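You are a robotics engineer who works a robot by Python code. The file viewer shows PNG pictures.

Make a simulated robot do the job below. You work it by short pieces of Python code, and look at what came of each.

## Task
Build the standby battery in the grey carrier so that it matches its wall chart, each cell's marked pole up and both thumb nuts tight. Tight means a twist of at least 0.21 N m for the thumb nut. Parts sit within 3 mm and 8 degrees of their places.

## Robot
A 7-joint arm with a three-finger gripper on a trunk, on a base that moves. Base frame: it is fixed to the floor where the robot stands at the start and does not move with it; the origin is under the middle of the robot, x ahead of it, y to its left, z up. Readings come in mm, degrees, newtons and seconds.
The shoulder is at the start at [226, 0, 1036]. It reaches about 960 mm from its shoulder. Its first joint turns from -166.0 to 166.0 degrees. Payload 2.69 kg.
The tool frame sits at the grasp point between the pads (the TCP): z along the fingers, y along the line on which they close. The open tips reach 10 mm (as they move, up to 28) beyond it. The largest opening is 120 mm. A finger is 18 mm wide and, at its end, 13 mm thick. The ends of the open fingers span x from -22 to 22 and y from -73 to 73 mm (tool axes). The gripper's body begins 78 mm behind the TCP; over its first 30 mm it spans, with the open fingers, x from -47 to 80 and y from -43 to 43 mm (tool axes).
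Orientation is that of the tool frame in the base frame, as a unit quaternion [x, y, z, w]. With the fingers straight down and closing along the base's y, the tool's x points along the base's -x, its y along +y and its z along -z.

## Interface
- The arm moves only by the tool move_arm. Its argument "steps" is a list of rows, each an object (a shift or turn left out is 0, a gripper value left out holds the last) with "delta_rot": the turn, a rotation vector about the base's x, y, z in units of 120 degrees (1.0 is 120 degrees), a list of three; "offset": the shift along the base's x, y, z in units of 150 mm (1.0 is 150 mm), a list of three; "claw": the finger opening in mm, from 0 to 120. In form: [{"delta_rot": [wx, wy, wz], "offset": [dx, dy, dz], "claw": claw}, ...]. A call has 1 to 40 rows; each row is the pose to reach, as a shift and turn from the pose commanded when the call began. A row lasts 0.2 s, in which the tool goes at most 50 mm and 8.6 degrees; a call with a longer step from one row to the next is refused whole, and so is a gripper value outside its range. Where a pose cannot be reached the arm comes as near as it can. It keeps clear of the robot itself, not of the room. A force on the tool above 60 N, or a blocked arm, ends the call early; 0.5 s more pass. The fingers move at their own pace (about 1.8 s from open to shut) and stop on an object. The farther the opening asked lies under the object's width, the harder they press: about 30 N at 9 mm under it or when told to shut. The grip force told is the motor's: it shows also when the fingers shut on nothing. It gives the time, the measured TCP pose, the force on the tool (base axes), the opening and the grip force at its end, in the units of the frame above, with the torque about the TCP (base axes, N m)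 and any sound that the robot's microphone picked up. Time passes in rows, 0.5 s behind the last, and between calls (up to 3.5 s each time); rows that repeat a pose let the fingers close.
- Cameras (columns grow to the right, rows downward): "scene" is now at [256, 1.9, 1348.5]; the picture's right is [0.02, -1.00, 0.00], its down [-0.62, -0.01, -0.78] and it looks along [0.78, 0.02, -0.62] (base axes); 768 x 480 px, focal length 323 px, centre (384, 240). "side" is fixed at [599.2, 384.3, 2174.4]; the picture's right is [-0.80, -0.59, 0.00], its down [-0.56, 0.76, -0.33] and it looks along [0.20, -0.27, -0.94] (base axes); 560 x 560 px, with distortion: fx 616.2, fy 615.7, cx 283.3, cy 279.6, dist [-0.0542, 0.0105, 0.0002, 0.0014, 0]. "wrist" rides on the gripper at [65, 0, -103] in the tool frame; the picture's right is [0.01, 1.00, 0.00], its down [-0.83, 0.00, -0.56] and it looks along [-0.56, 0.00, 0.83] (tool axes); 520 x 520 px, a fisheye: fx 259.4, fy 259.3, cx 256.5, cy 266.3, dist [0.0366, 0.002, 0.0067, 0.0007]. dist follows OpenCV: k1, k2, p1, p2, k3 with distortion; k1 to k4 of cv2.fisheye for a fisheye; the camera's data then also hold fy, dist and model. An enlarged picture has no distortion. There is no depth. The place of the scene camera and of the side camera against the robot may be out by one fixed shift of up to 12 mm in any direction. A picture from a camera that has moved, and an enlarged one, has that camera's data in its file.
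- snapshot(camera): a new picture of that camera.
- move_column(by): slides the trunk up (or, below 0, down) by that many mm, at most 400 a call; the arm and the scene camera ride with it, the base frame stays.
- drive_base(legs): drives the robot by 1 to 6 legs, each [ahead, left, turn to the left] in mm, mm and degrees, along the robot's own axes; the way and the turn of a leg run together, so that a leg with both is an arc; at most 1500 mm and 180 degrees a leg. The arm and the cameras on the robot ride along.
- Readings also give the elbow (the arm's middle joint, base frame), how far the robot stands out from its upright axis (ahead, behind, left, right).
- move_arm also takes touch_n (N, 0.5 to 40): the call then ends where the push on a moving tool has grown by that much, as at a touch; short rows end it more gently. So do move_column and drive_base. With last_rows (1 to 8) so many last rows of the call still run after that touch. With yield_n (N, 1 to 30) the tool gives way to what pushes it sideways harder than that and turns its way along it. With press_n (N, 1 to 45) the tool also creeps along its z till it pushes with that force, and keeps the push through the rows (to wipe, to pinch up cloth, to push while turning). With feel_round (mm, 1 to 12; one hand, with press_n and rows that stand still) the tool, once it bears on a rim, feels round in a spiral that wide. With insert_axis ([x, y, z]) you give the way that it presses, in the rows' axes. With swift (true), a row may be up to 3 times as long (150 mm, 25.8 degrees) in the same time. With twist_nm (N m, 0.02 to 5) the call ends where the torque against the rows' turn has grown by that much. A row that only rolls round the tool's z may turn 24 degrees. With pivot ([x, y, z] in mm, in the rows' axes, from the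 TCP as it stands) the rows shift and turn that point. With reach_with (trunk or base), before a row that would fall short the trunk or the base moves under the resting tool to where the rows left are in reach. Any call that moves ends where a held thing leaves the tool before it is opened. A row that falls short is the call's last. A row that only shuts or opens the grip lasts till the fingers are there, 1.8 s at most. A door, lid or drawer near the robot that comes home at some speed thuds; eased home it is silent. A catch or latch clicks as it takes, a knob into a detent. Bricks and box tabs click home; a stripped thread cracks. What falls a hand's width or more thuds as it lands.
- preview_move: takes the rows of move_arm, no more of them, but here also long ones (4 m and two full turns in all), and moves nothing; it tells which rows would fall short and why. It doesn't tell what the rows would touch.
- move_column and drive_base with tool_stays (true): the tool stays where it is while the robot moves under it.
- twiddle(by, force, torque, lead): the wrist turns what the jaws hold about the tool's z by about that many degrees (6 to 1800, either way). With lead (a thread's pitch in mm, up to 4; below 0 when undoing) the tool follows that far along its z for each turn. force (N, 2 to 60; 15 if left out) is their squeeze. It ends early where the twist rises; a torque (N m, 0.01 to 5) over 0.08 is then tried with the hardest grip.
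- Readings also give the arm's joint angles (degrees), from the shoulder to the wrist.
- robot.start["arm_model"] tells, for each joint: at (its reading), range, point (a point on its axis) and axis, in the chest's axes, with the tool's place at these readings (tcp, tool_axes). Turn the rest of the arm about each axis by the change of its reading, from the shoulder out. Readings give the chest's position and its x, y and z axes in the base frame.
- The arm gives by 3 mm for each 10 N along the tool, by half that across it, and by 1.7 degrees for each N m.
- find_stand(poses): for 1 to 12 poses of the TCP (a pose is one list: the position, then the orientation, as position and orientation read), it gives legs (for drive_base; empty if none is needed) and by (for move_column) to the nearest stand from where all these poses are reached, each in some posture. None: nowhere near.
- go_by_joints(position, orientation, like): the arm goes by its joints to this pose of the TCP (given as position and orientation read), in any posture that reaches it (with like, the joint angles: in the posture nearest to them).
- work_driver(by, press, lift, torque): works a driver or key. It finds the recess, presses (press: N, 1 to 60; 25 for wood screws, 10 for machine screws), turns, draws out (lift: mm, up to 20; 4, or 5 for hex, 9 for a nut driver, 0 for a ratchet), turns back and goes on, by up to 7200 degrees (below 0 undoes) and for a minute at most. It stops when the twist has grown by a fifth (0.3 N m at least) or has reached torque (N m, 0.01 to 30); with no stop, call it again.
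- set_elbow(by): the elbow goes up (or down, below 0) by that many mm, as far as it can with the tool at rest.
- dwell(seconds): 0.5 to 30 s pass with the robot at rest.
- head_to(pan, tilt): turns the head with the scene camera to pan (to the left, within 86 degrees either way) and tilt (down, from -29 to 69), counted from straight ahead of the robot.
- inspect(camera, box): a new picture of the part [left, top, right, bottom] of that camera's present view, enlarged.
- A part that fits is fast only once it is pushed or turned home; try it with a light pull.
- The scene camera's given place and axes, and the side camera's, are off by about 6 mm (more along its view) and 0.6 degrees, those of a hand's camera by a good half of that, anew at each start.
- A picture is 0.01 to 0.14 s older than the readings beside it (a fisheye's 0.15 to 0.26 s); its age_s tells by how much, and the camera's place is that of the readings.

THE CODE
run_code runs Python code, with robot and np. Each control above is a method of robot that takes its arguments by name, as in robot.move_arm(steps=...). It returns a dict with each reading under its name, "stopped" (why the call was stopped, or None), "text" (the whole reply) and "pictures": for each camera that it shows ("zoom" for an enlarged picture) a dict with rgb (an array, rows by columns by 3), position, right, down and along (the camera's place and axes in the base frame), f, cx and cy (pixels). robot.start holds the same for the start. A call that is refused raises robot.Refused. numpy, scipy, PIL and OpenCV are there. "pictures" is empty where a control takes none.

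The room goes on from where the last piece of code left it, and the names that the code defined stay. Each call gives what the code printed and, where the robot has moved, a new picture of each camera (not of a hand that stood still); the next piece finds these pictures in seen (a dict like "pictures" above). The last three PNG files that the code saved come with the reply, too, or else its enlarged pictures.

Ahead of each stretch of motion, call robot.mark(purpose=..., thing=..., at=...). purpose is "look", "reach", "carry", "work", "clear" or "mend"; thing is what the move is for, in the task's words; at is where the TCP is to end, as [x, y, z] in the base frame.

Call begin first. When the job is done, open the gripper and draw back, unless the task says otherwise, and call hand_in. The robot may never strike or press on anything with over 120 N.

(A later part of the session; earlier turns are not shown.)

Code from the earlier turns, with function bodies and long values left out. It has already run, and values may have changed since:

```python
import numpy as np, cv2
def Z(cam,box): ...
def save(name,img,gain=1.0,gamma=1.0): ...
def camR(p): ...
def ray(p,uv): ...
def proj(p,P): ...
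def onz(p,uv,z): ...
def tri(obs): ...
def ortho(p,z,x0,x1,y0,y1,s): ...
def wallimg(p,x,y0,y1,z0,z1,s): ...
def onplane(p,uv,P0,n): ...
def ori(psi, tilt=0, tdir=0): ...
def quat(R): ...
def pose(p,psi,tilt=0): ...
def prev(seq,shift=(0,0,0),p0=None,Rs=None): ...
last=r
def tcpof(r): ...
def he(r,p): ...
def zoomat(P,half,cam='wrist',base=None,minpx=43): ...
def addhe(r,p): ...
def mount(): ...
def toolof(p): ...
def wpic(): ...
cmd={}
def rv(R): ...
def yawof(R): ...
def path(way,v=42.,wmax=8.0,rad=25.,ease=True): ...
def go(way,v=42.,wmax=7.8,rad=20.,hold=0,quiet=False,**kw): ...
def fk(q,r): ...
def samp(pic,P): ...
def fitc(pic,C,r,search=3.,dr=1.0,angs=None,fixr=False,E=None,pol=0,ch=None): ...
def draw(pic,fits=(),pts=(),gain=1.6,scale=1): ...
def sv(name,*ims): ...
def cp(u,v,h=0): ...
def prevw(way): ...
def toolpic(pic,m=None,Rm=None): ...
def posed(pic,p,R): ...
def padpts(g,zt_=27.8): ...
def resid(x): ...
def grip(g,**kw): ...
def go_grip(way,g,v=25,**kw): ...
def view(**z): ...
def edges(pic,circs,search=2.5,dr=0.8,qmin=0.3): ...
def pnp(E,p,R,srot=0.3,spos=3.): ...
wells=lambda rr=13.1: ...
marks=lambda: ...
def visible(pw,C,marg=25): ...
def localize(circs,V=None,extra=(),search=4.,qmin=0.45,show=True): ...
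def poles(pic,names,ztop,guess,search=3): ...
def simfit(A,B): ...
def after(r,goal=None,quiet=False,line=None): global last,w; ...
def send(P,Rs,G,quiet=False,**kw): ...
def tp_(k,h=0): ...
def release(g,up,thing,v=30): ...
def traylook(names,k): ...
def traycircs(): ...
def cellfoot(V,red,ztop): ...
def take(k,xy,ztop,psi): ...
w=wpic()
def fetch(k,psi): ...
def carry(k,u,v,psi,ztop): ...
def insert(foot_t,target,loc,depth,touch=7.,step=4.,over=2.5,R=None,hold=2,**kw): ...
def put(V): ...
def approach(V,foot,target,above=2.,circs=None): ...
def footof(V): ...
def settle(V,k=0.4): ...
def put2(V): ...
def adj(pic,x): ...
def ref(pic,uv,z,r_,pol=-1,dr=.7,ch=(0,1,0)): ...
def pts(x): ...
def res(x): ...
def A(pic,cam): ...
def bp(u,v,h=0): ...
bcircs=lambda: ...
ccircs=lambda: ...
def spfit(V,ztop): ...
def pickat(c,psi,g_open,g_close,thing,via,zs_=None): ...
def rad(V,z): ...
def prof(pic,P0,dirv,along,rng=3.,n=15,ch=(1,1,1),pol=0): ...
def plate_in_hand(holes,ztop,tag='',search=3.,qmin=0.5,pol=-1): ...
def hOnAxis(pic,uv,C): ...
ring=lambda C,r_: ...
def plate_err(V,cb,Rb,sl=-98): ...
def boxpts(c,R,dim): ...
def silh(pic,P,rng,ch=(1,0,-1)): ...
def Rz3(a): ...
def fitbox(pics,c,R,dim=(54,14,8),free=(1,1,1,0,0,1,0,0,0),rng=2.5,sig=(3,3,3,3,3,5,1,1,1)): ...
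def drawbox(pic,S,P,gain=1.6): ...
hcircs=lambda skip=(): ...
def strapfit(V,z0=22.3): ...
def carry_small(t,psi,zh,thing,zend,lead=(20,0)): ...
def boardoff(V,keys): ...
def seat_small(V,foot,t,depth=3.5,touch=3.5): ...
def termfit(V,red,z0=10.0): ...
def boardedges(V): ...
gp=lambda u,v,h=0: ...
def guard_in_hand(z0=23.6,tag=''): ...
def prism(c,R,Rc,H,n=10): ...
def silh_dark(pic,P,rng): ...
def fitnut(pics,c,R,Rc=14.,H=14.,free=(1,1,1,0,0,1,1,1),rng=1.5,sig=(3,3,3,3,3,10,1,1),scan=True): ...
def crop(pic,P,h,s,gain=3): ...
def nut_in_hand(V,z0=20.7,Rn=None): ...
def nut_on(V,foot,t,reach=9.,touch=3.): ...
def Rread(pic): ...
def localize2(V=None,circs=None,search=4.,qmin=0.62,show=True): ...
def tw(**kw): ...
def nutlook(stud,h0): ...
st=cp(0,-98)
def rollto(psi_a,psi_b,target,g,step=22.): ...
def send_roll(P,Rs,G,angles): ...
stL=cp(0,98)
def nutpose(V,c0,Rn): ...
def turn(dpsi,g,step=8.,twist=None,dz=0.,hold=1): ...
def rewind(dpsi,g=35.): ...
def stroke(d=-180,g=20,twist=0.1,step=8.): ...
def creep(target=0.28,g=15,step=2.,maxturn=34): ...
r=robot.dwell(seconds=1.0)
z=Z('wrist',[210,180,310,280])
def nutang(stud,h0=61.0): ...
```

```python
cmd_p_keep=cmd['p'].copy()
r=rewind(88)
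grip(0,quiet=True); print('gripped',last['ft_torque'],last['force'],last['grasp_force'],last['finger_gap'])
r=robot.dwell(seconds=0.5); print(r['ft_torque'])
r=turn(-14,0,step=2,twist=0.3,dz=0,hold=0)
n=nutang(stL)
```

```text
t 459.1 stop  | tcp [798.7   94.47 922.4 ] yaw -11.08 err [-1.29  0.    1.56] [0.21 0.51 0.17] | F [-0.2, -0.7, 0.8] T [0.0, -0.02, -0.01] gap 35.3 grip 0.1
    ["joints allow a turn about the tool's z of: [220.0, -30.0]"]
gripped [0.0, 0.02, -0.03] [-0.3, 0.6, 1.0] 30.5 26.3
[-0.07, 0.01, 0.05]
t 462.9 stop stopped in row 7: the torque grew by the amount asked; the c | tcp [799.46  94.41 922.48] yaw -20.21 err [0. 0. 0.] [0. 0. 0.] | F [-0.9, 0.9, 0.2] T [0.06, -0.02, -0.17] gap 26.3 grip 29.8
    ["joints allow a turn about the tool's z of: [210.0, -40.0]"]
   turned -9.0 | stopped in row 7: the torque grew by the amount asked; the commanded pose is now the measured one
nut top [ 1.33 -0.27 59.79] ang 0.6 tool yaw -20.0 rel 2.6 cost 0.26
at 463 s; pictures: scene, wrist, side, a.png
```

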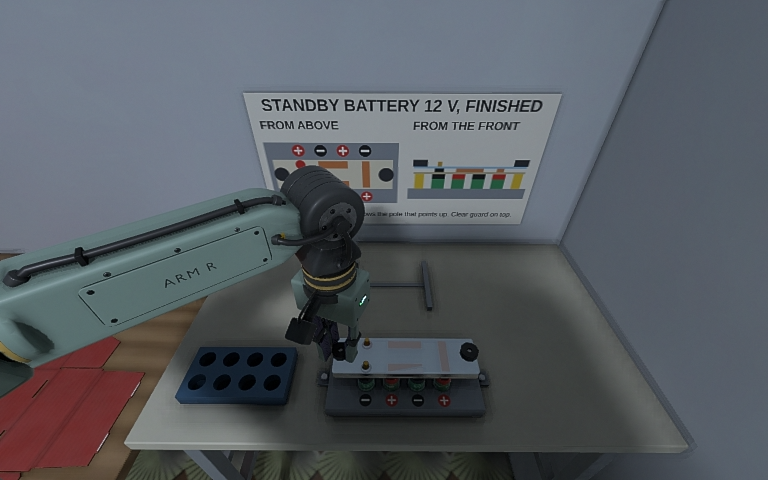

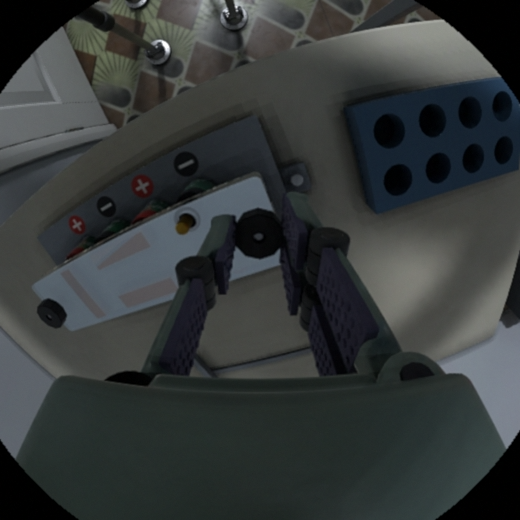

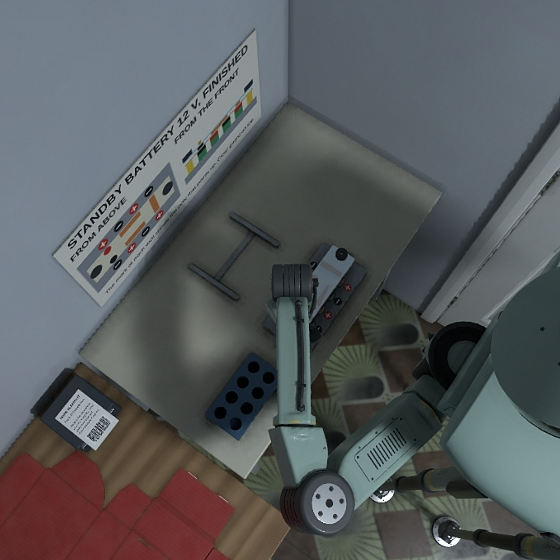

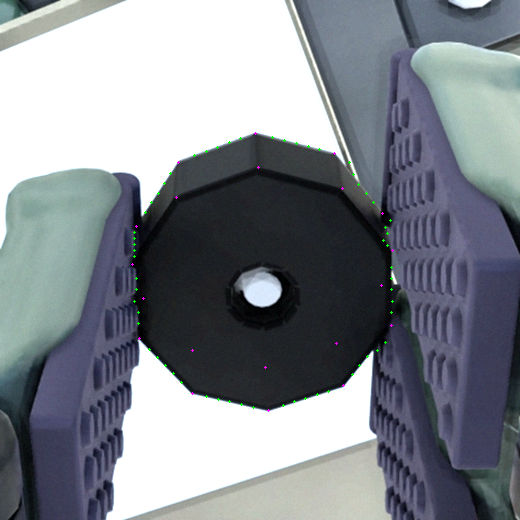

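```python
def creep2(stud,steps,target=0.28,g=0):
    tot=0
    for s_ in steps:
        p=cmd['p'].copy(); Ra=cmd['R'].copy()
        r=robot.move_arm(steps=[{'delta_rot':[0,0,-s_/120],'claw':float(g)}]); after(r,(p,Rz3(-s_)@Ra,g),quiet=True); tot+=s_
        print('turn',tot,'cmd %.2f'%yawof(cmd['R']),'T',r['ft_torque'],'F',r['force'],'gap',r['finger_gap'],r['grasp_force'],r['stopped'],[l for l in r['text'].split('\n') if 'sound' in l or 'crack' in l or 'heard' in l])
        n=nutang(stud)
        if r['stopped'] or r['ft_torque'][2]>=target: break
    return r
r=creep2(stL,[4,2.5,2.5,2.5],0.28)
```

```text
turn 4 cmd -24.21 T [-0.12, 0.12, 0.31] F [0.1, -1.0, -3.9] gap 26.3 29.9 None []
nut top [ 1.35 -0.32 59.81] ang -2.4 tool yaw -22.9 rel 2.5 cost 0.26
at 463 s; pictures: scene, wrist, side, a.png
```

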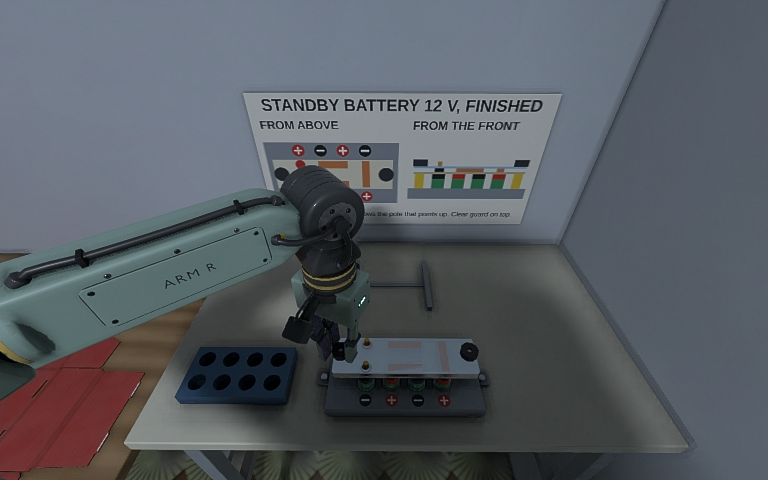

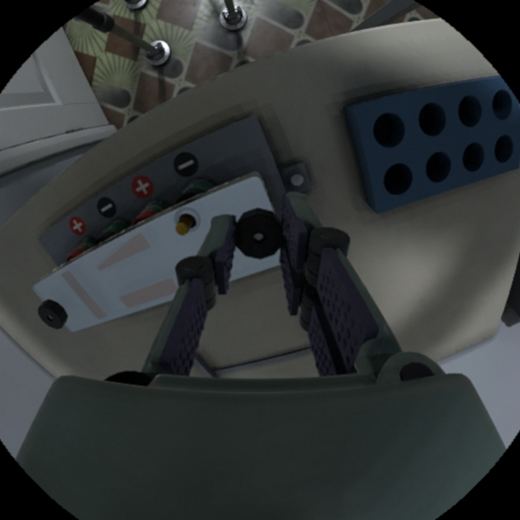

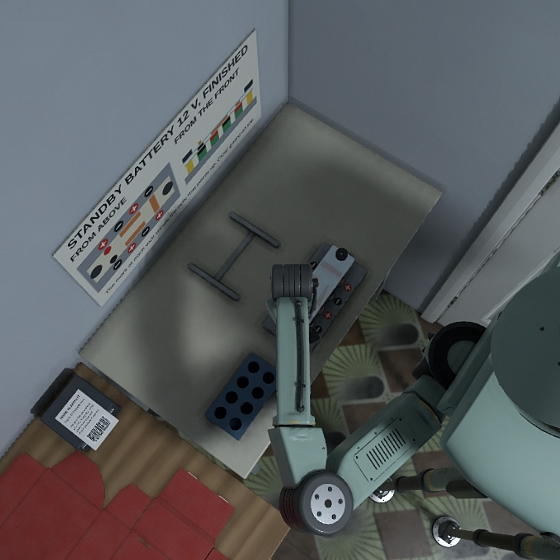

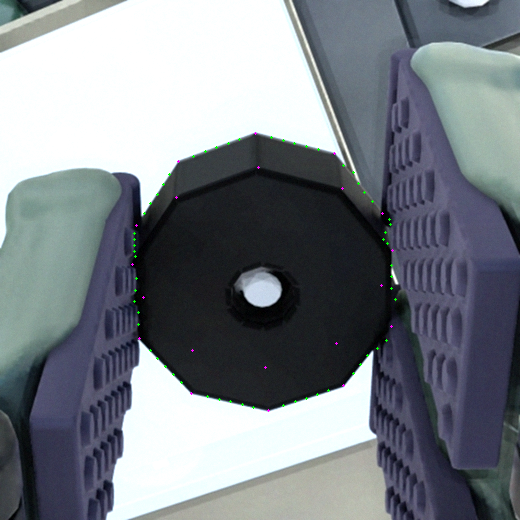

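```python
r=robot.dwell(seconds=0.5); print(r['ft_torque'],r['force'])
cmd['p']=np.array([stL[0],stL[1],cmd['p'][2]])*[0,0,1]+np.array([cmd['p'][0],cmd['p'][1],0])
p=cmd['p'].copy()
robot.mark(purpose='clear',thing='left thumb nut',at=[float(p[0]),float(p[1]),948.])
grip(38,quiet=True); print('open',last['ft_torque'],last['finger_gap'])
tgt=st+[0,0,100]
robot.mark(purpose='reach',thing='right thumb nut',at=[float(x) for x in st+[0,0,81.5]])
r=go([(np.array([p[0],p[1],950.]),None,38),(np.array([st[0],st[1],950.]),-21.5,38),(tgt,-21.5,38)],v=35,rad=8,hold=2)
W=nutlook(st,61.0)
z=Z('scene',[320,315,500,410]); sv('b.png',z['rgb'])
```

```text
[0.0, 0.01, 0.2] [-0.3, -0.4, -3.0]
open [0.0, 0.0, -0.02] 38.0
t 466.8 stop  | tcp [ 802.14 -101.51  942.56] yaw -21.14 err [-2.47 -0.04  3.06] [0.24 0.66 0.36] | F [-0.2, 0.0, 0.6] T [-0.03, 0.0, -0.05] gap 38.0 grip 0.0
    ['mean force: [-0.19, -0.51, -0.16]', "joints allow a turn about the tool's z of: [240.0, -110.0]"]
loc2: used [('m00', 1.0), ('m01', 1.0), ('m02', 1.0), ('m03', 1.0)] dp [-1.21 -0.19  1.94] drot [0.41 0.   0.1 ] vs cmd [0.66 0.59 0.66] res 0.042
tool vs stud [ -1.21  -0.19 101.94]
nut top [ 0.14 -0.11 60.4 ] ang -3.3 tilt [ 0.03 -0.19] cost 0.09
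at 467 s; pictures: scene, wrist, side, a.png, b.png
```

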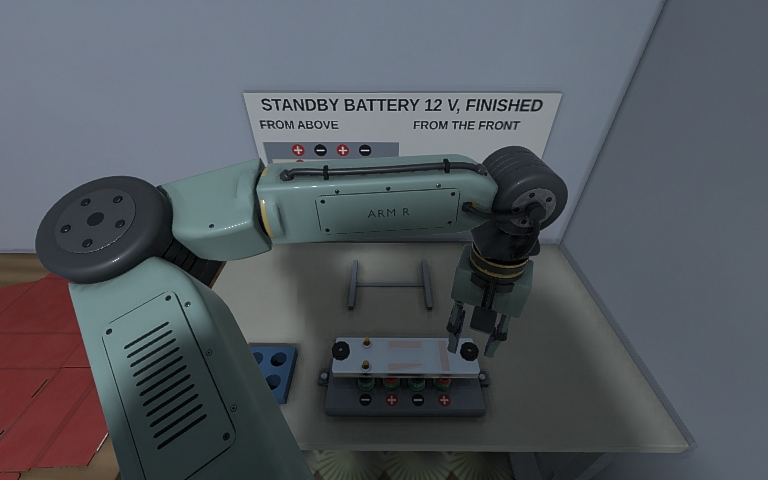

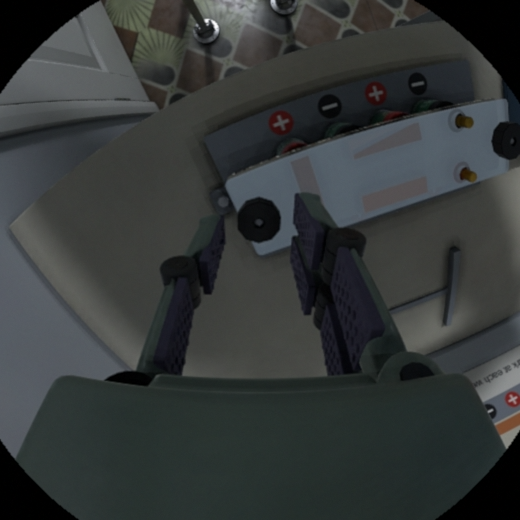

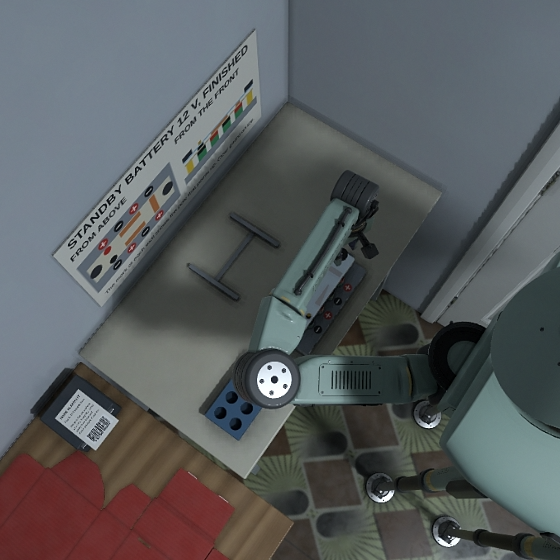

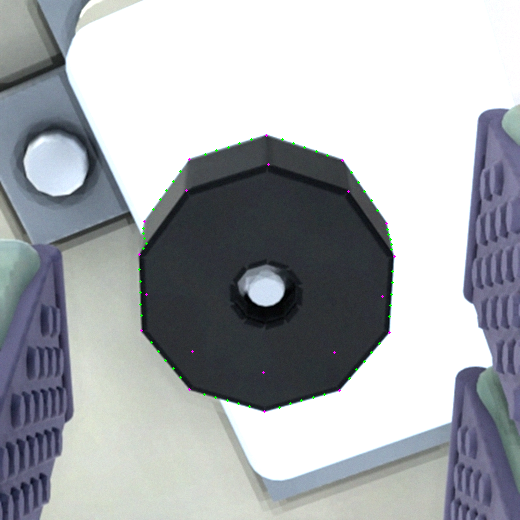

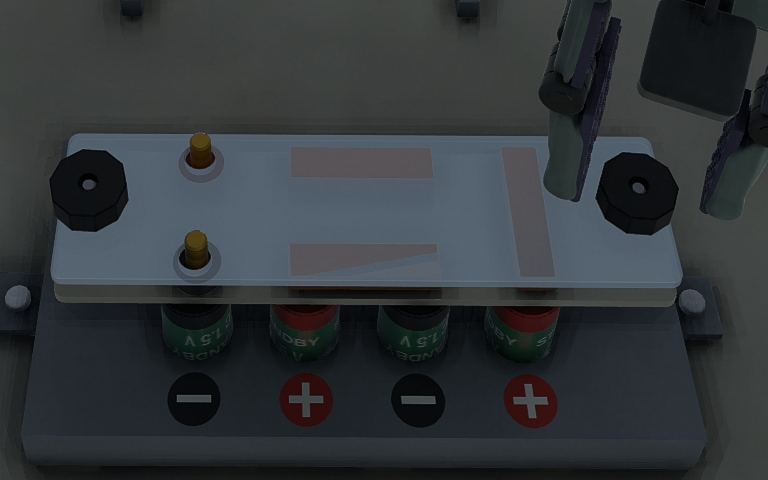

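```python
r=go([(st+[1.0,0.2,80.0],-21.5,36)],v=10,hold=1)
p_,R_=localize2(); print('tool vs stud',p_-st,'yaw',yawof(R_))
robot.mark(purpose='work',thing='right thumb nut',at=[float(x) for x in cmd['p']])
grip(0,quiet=True); print('gripped',last['ft_torque'],last['force'],last['grasp_force'],last['finger_gap'])
p_keep=cmd['p'].copy()
r=turn(-97,0,step=2.5,twist=0.3,dz=-0.2,hold=0)
W=nutlook(st,60.5); print('true tool yaw',yawof(W['loc'][1]))
```

```text
t 467.9 stop  | tcp [ 803.67 -100.1   923.14] yaw -21.06 err [-1.94  1.17  3.64] [0.26 0.7  0.44] | F [-0.1, 0.4, 0.5] T [-0.02, -0.01, 0.01] gap 35.9 grip 0.0
    ["joints allow a turn about the tool's z of: [240.0, -110.0]"]
loc2: used [('m00', 1.0), ('m01', 1.0), ('m02', 1.0), ('m03', 1.0)] dp [-1.24 -0.73  4.28] drot [0.02 0.   0.01] vs cmd [0.29 0.63 0.65] res 0.058
tool vs stud [-0.24 -0.53 84.28] yaw -20.854684610532665
gripped [-0.08, 0.01, 0.02] [-0.7, -1.9, 0.2] 29.9 26.8
t 477.2 stop  | tcp [ 803.55 -101.59  922.9 ] yaw -117.81 err [-2.06 -0.32  3.6 ] [ 0.4  -0.01  0.69] | F [-6.4, -0.7, 1.3] T [0.01, 0.24, 0.15] gap 26.4 grip 29.7
    ["joints allow a turn about the tool's z of: [140.0, -210.0]"]
loc2: used [('m12', 1.0), ('m13', 1.0)] dp [-1.33 -0.38  2.14] drot [-0.    0.    0.22] vs cmd [0.41 0.11 1.11] res 0.062
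tool vs stud [-0.33 -0.18 81.94]
nut top [ 0.23 -0.14 60.03] ang 13.3 tilt [-0.25 -0.48] cost 0.28
true tool yaw -117.39033205185781
at 477 s; pictures: scene, wrist, side, a.png
```

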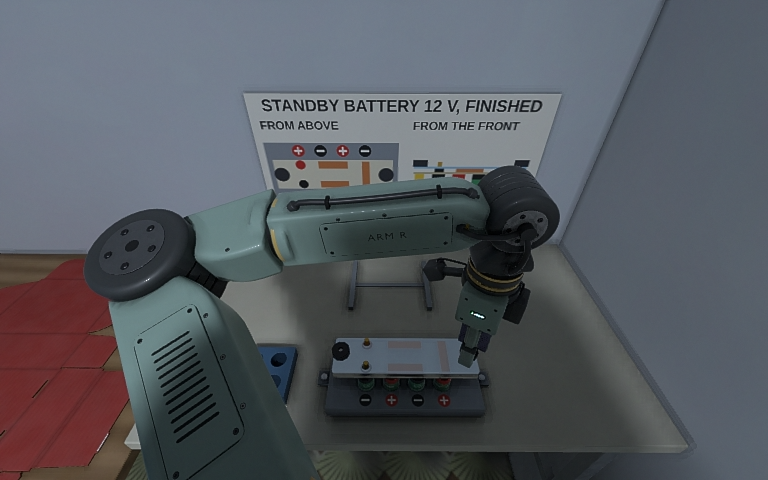

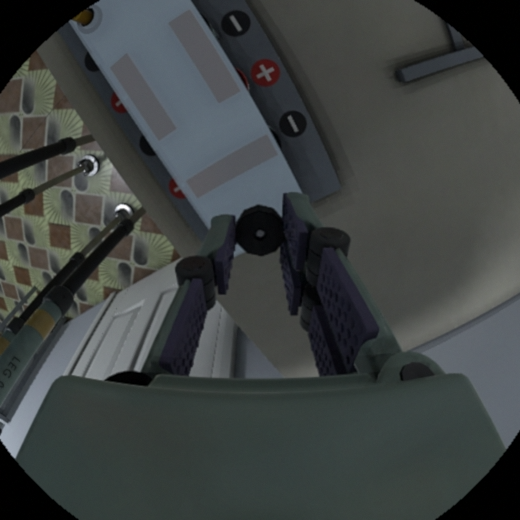

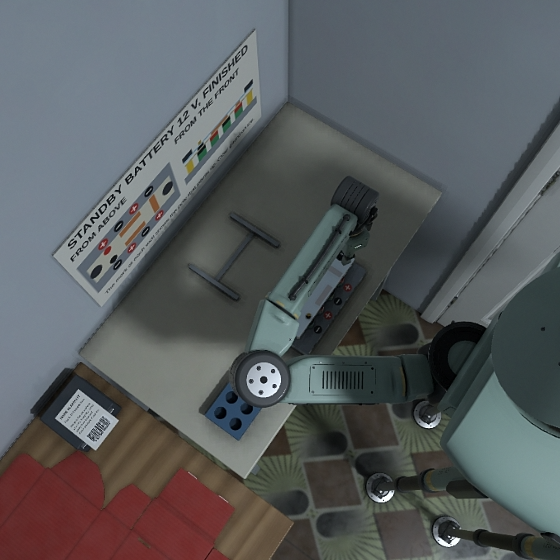

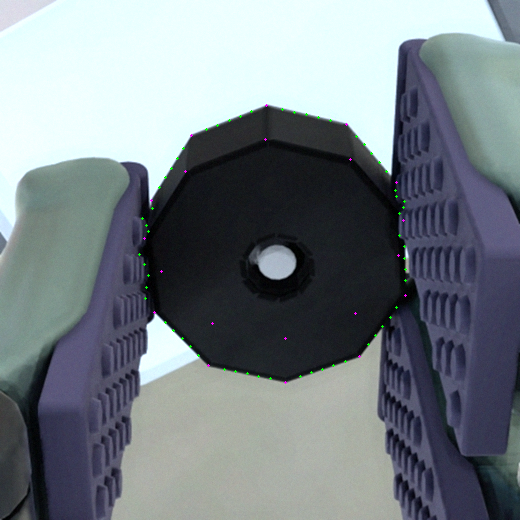

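```python
r=turn(-78,0,step=2.0,twist=0.16,dz=-0.2,hold=0)
try:
    W=nutlook(st,60.0); print('true tool yaw',yawof(W['loc'][1]))
except Exception as e:
    print(e); n=nutang(st,60.)
```

```text
t 486.0 stop stopped in row 38: the torque grew by the amount asked; the  | tcp [ 806.01 -101.7   922.84] yaw 166.93 err [0. 0. 0.] [0. 0. 0.] | F [0.6, 0.0, -0.8] T [-0.16, 0.0, -0.1] gap 25.7 grip 29.7
    ["joints allow a turn about the tool's z of: [70.0, -280.0]"]
   turned -74.6 | stopped in row 38: the torque grew by the amount asked; the commanded pose is now the measured one
loc2: used [('m10', 1.0), ('m11', 1.0), ('m12', 1.0), ('m13', 1.0)] dp [ 0.48 -0.35  2.51] drot [ 0.02 -0.   -0.09] vs cmd [-0.05 -0.48  0.11] res 0.078
tool vs stud [ 1.48 -0.15 82.12]
nut top [-0.05  0.09 60.27] ang -1.2 tilt [1.28 0.04] cost 0.36
true tool yaw 167.043018100847
at 486 s; pictures: scene, wrist, side, a.png
```

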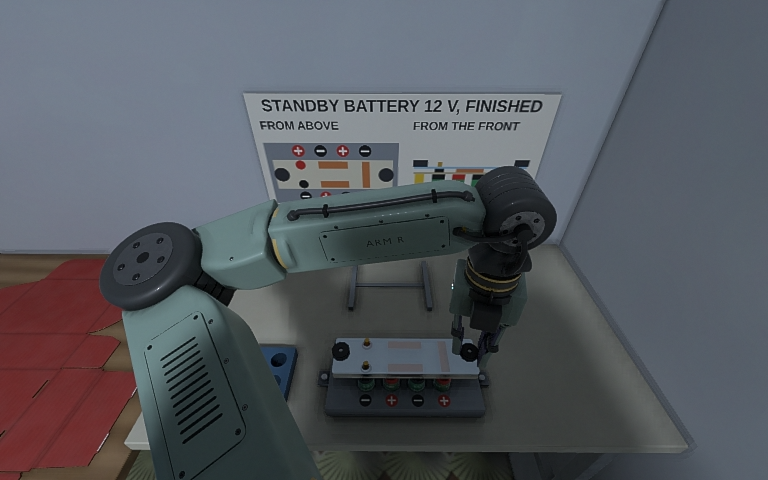

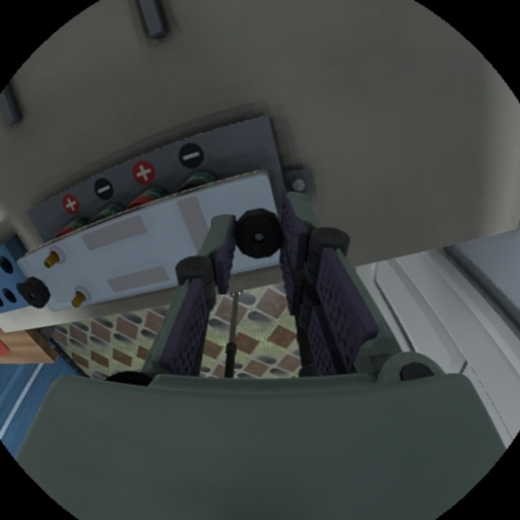

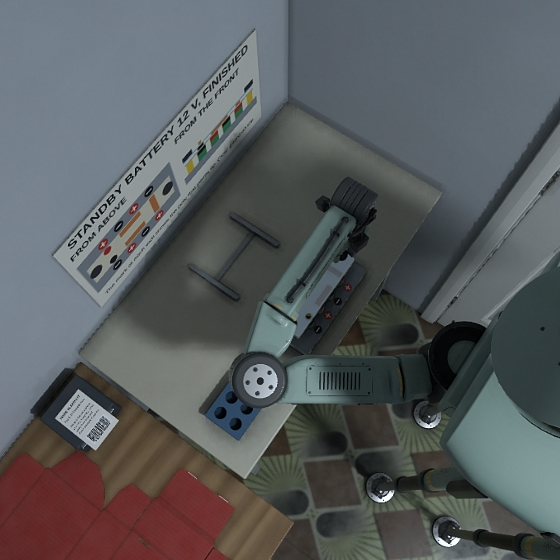

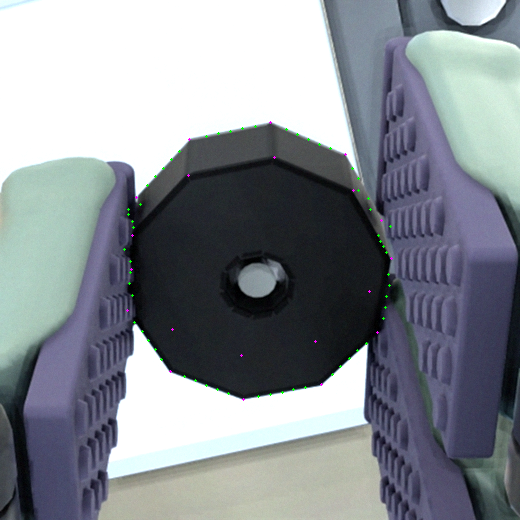

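```python
def creep3(stud,steps,target=0.33,g=0):
    tot=0
    for s_ in steps:
        p=cmd['p'].copy(); Ra=cmd['R'].copy()
        r=robot.move_arm(steps=[{'delta_rot':[0,0,-s_/120],'claw':float(g)}]); after(r,(p,Rz3(-s_)@Ra,g),quiet=True); tot+=s_
        W=view(s=(stud+[0,0,56],24)); p_,R_=localize2(W,show=False); q=posed(W['s'],p_,R_)
        n=fitnut([q],stud+[0,0,60.1],np.eye(3),14.0,9.6,free=(1,1,1,0,0,1,0,0),rng=1.2,sig=(.3,.3,3,1,1,10,1,1))
        print('turn',tot,'cmd %.1f true %.1f'%(yawof(cmd['R']),yawof(R_)),'nut %.1f rel %.1f'%(n['ang'],(n['ang']-90-yawof(R_)+18)%36-18),'T',r['ft_torque'],'F',r['force'],'gap',r['finger_gap'],r['stopped'],[l for l in r['text'].split('\n') if 'sound' in l or 'crack' in l or 'heard' in l])
        sv('a.png',drawbox(q,n['SS'][0],n['P'],gain=3))
        if r['stopped'] or r['ft_torque'][2]>=target: break
    return r
r=creep3(st,[4,2.5,2.5,2.5],0.32)
```

```text
turn 4 cmd 162.9 true 166.1 nut -1.7 rel -5.8 T [0.05, -0.04, 0.29] F [-0.1, -0.1, -5.5] gap 25.7 None []
turn 6.5 cmd 160.4 true 162.0 nut -5.8 rel -5.8 T [0.03, -0.1, 0.27] F [0.0, -3.6, -5.8] gap 25.7 None []
turn 9.0 cmd 157.9 true 161.5 nut -8.3 rel -7.7 T [0.02, -0.02, 0.33] F [-1.3, -4.0, -5.6] gap 25.7 None []
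at 487 s; pictures: scene, wrist, side, a.png
```

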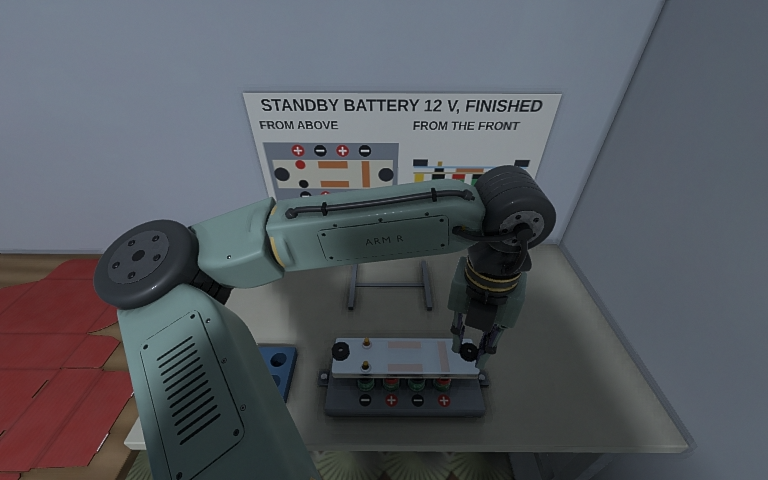

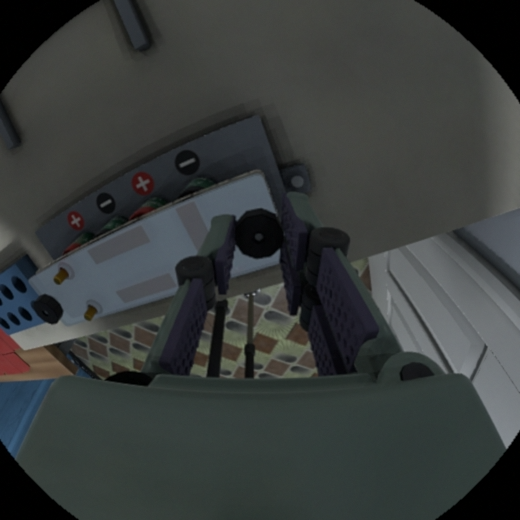

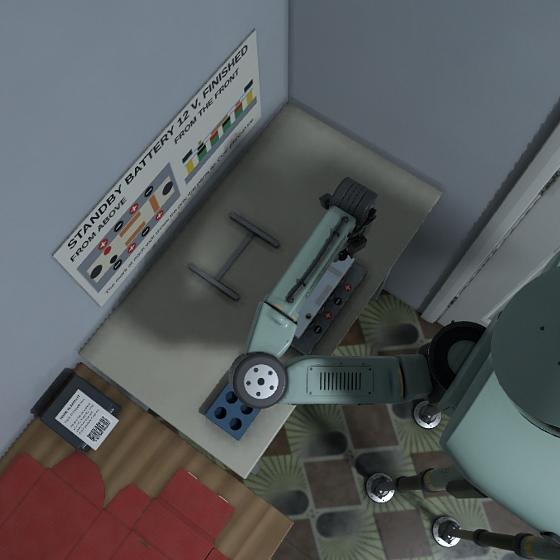

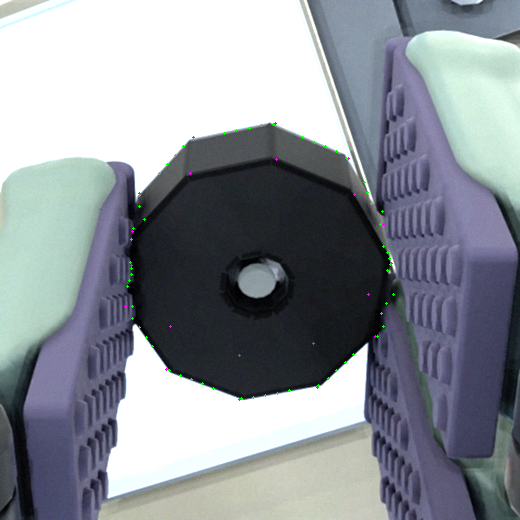

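```python
p=cmd['p'].copy()
robot.mark(purpose='clear',thing='right thumb nut',at=[float(p[0]),float(p[1]),950.])
grip(38,quiet=True); print('open',last['ft_torque'],last['finger_gap'])
robot.mark(purpose='reach',thing='left thumb nut',at=[float(x) for x in stL+[0,0,81.]])
mid=(st+stL)/2
r=go([(np.array([p[0],p[1],950.]),170,38),(np.array([mid[0],mid[1],950.]),-108,38),(np.array([stL[0],stL[1],950.]),-26,38),(stL+[0,0,98],-18,38)],v=35,rad=8,hold=2)
W=nutlook(stL,60.3); print('true yaw',yawof(W['loc'][1]))
z=Z('scene',[320,315,500,410]); sv('b.png',z['rgb'])
```

```text
open [0.0, 0.0, 0.01] 37.8
t 495.3 stop  | tcp [800.55  93.97 943.23] yaw -17.59 err [ 0.56 -0.5   5.73] [0.45 0.64 0.41] | F [0.6, -1.0, 0.0] T [0.0, 0.0, 0.0] gap 37.8 grip 0.0
    ['mean force: [-0.12, 0.11, -0.01]', "joints allow a turn about the tool's z of: [210.0, -30.0]"]
loc2: used [('m00', 1.0), ('m01', 1.0), ('m02', 1.0), ('m03', 1.0)] dp [ 0.07 -0.38  6.25] drot [-0.18 -0.   -0.01] vs cmd [0.29 0.58 0.6 ] res 0.041
tool vs stud [  0.07  -0.38 104.25]
nut top [ 0.26 -0.06 60.79] ang -2.5 tilt [-0.46 -0.08] cost 0.14
true yaw -17.398808550227795
at 495 s; pictures: scene, wrist, side, a.png, b.png
```

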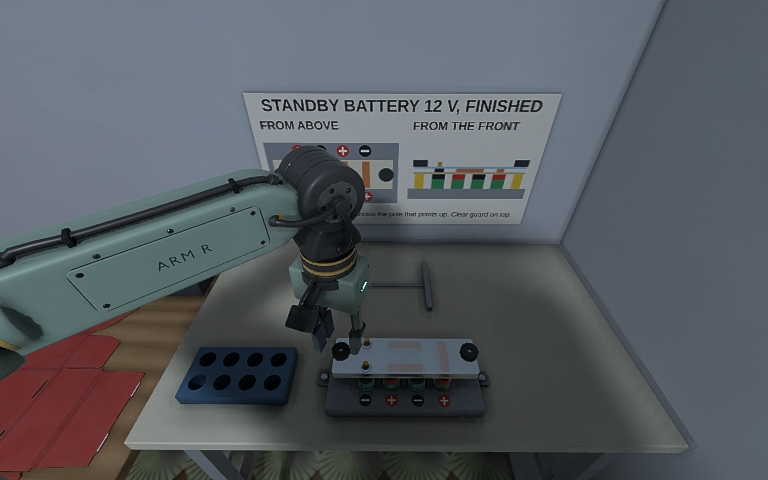

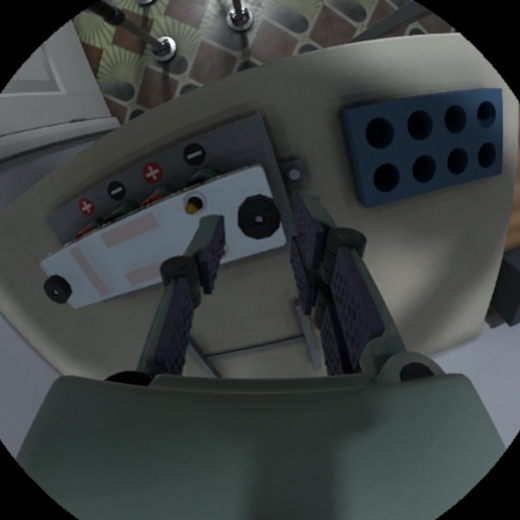

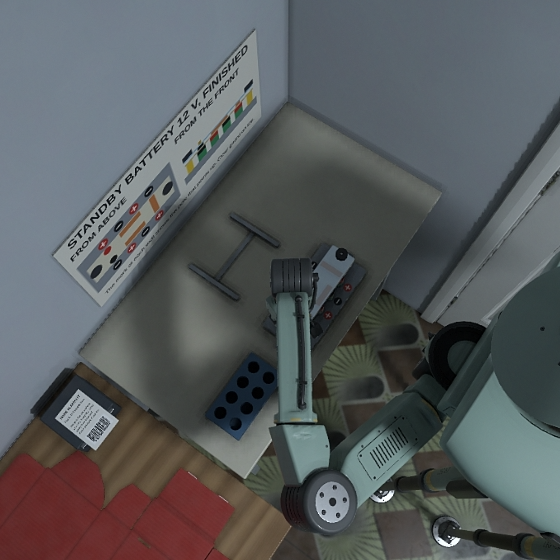

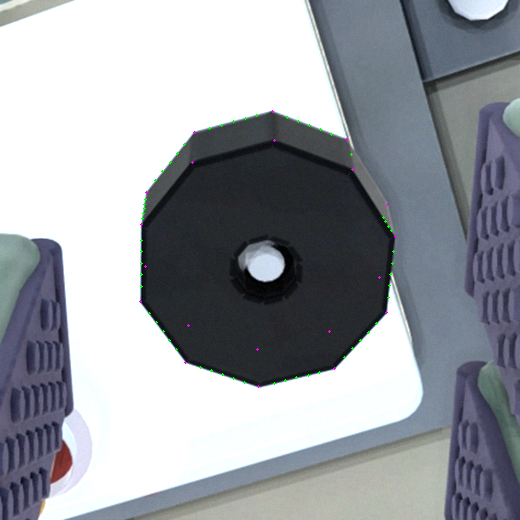

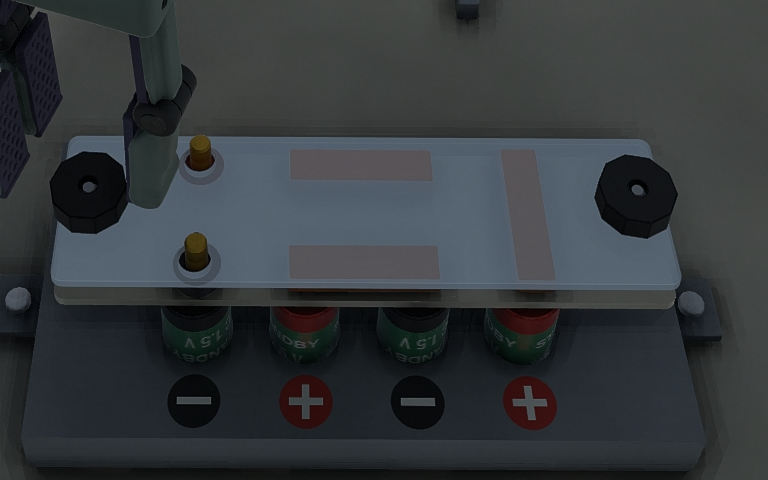

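```python
cmd['p']=W['loc'][0].copy()   # resync the tracked aim with the pose seen
r=go([(stL+[0.2,0,81.5],-20.5,36)],v=10,hold=1)
p_,R_=localize2(); print('tool vs stud',p_-stL,'yaw',yawof(R_))
assert abs((p_-stL)[2]-81.5)<2.5
robot.mark(purpose='work',thing='left thumb nut',at=[float(x) for x in cmd['p']])
grip(0,quiet=True); print('gripped',last['ft_torque'],last['force'],last['grasp_force'],last['finger_gap'])
r=creep3(stL,[4,3,3,3],0.33)
```

```text
t 496.5 stop  | tcp [800.66  93.77 919.8 ] yaw -19.98 err [ 0.47 -0.7  -1.2 ] [0.37 0.73 0.52] | F [-0.4, -0.6, 0.2] T [0.0, 0.02, 0.03] gap 36.2 grip 0.1
    ["joints allow a turn about the tool's z of: [210.0, -40.0]"]
loc2: used [('m00', 1.0), ('m01', 1.0), ('m02', 1.0), ('m03', 1.0)] dp [-0.1  -0.44 -0.56] drot [-0.01  0.   -0.1 ] vs cmd [0.38 0.66 0.62] res 0.046
tool vs stud [ 0.1  -0.44 80.94] yaw -19.87519160528253
gripped [0.1, 0.01, -0.02] [-0.1, -0.6, 1.7] 30.2 25.7
turn 4 cmd -24.5 true -22.1 nut -2.2 rel 1.9 T [0.04, 0.05, 0.33] F [-2.5, 0.2, 0.2] gap 25.7 None []
at 498 s; pictures: scene, wrist, side, a.png
```

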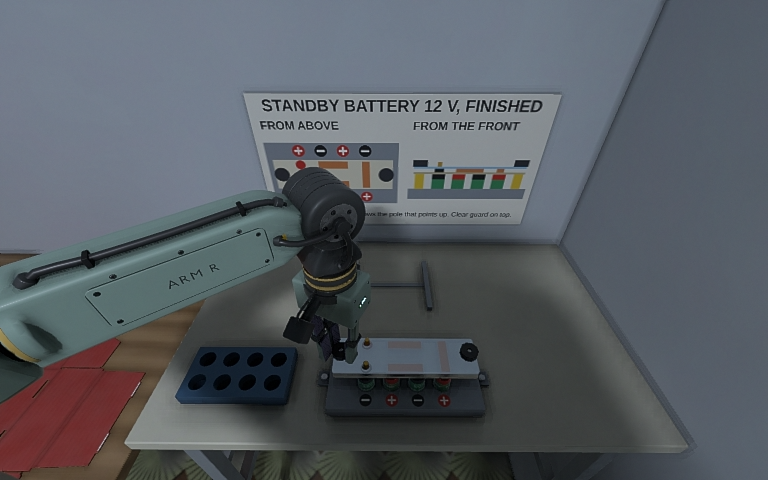

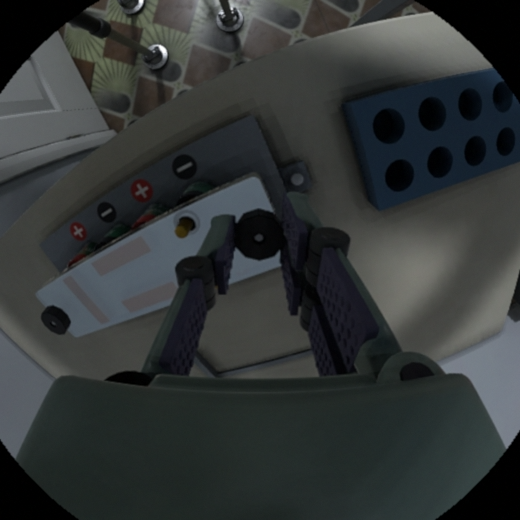

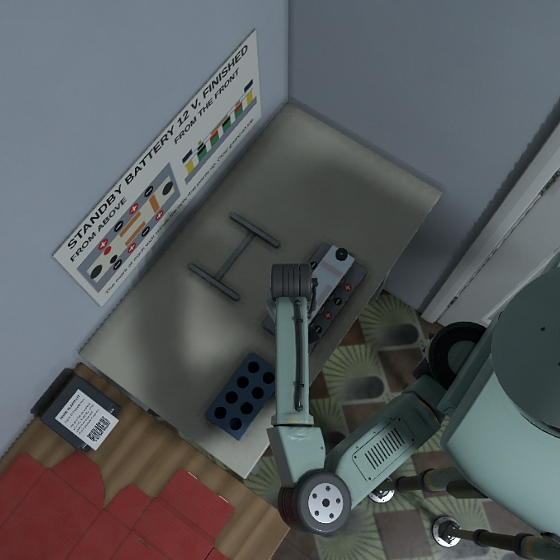

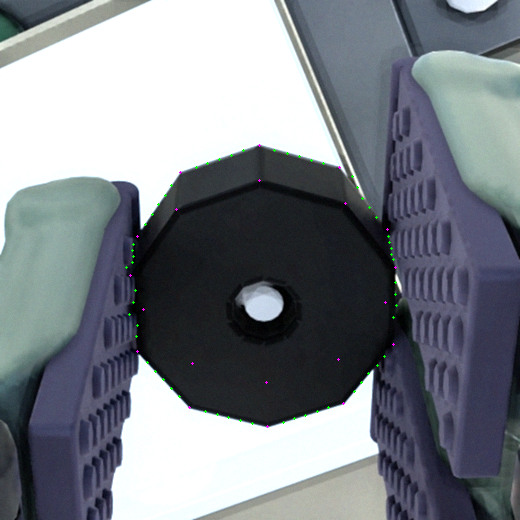

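```python
r=creep3(stL,[1.5,1.5],0.37)
```

```text
turn 1.5 cmd -26.0 true -23.3 nut -2.6 rel 2.8 T [-0.06, 0.12, 0.51] F [-3.3, -0.9, -0.6] gap 25.7 None []
at 499 s; pictures: scene, wrist, side, a.png
```

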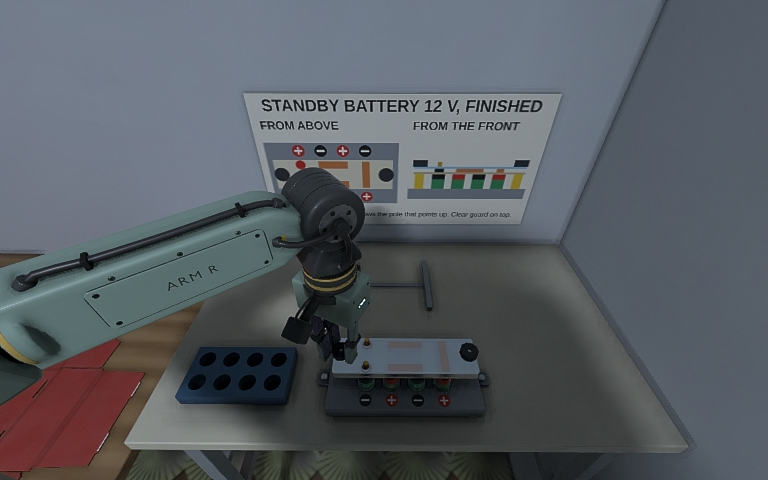

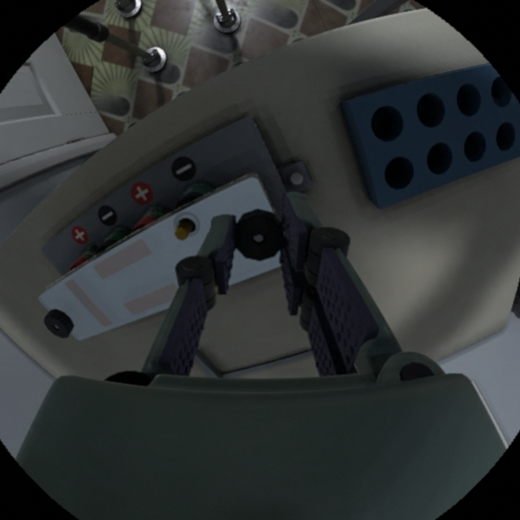

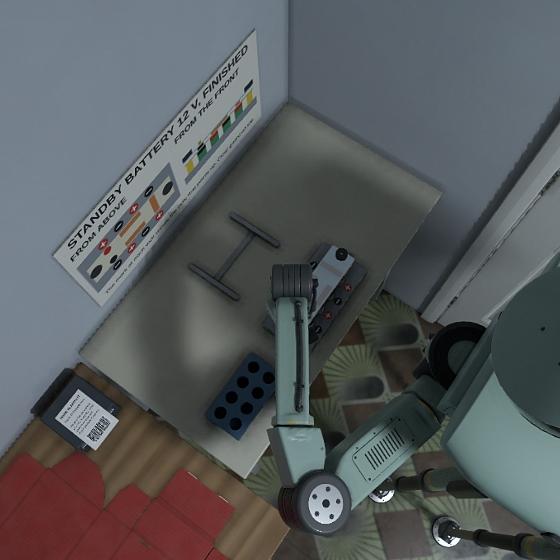

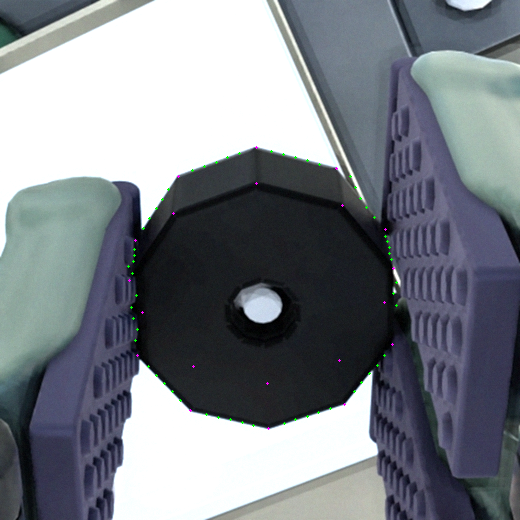

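```python
p=cmd['p'].copy(); end=np.array([740.,190.,1030.])
robot.mark(purpose='clear',thing='left thumb nut',at=[float(x) for x in end])
r=send([p],[Rz3(2.5)@cmd['R']],[40],quiet=True); print('open',last['ft_torque'],last['finger_gap'],last['stopped'])
r=go([(p+[0,0,45],None,44),(end,None,70)],v=35,rad=15)
print(r['text'])
z=Z('scene',[310,310,500,425]); sv('a.png',z['rgb'])
z2=Z('scene',[240,85,570,230]); sv('b.png',z2['rgb'])
z3=Z('side',[255,225,385,365]); sv('c.png',z3['rgb'])
```

```text
open [-0.02, 0.01, 0.0] 39.8 None
t 501.0 stop  | tcp [ 739.91  189.67 1029.71] yaw -22.89 err [-0.09 -0.33 -0.29] [0.02 0.64 0.61] | F [-0.1, -0.2, -0.2] T [0.03, 0.0, -0.01] gap 69.7 grip 0.1
    ["joints allow a turn about the tool's z of: [190.0, -20.0]"]
time: 501.0
position: [741.4, 187.4, 1033.2]
orientation: [0.198, 0.98, 0.0, -0.005]
force: [-0.1, -0.2, -0.2]
ft_torque: [0.03, 0.0, -0.01]
finger_gap: 69.7
grasp_force: 0.1
joint angles: [-101.8, 107.0, 56.4, 127.0, -125.0, -104.9, -11.7]
elbow: [445.8, 358.9, 1158.9]
joints allow a turn about the tool's z of: [190.0, -20.0]
trunk travel left (down, up): [-615.0, -2.0]
robot x, y, heading: [263.1, 23.7, 0.1]
stands out: [535.0, 306.0, 415.0, 306.0]
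chest position: [386.9, 20.9, 1036.9]
chest axes: [[1.0, 0.0046, 0.0001], [-0.0046, 1.0, 0.0], [-0.0001, 0.0, 1.0]]
head pan, tilt: [1.1, 38.6]
at 501 s; pictures: scene, wrist, side, a.png, b.png, c.png
```

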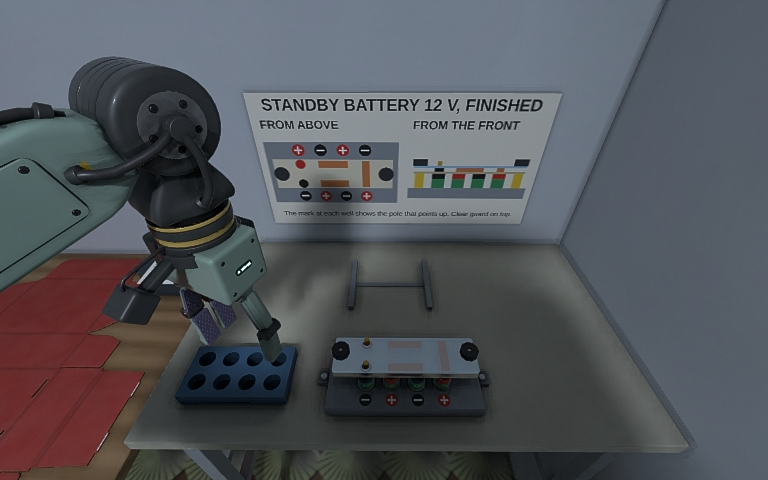

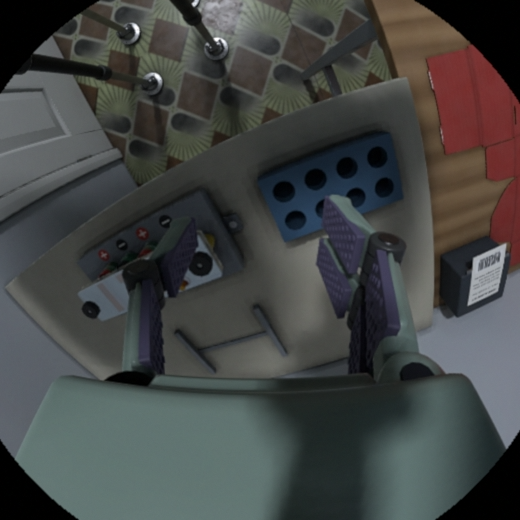

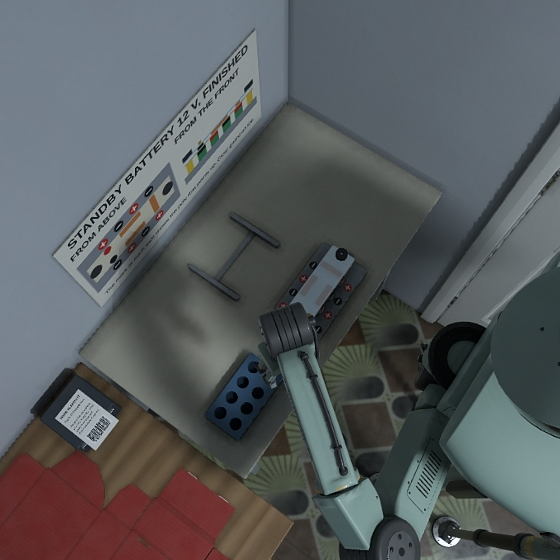

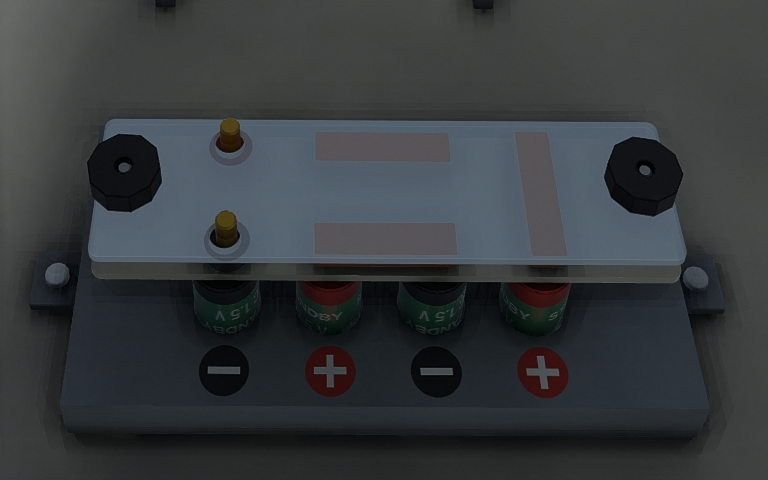

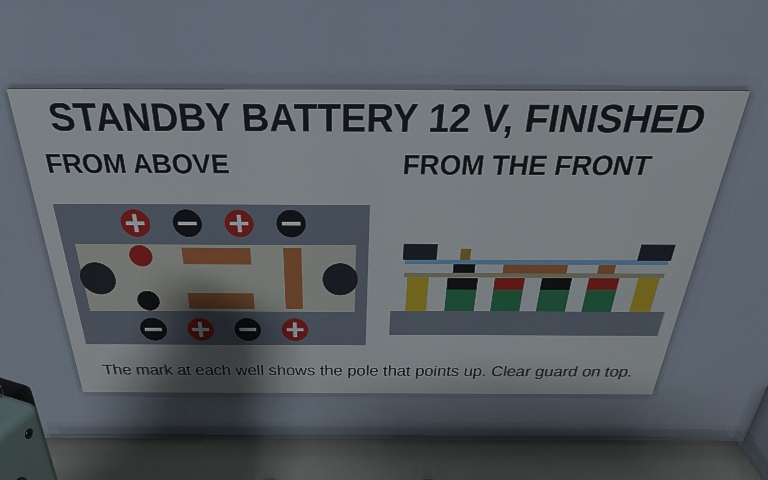

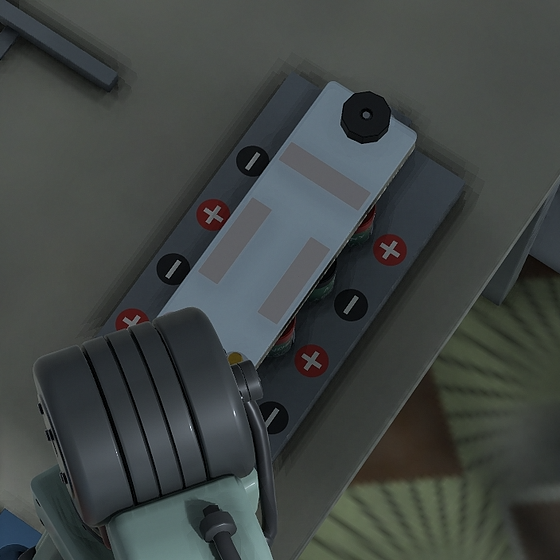

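Request:
hand_in()

```text
Handed in.
```

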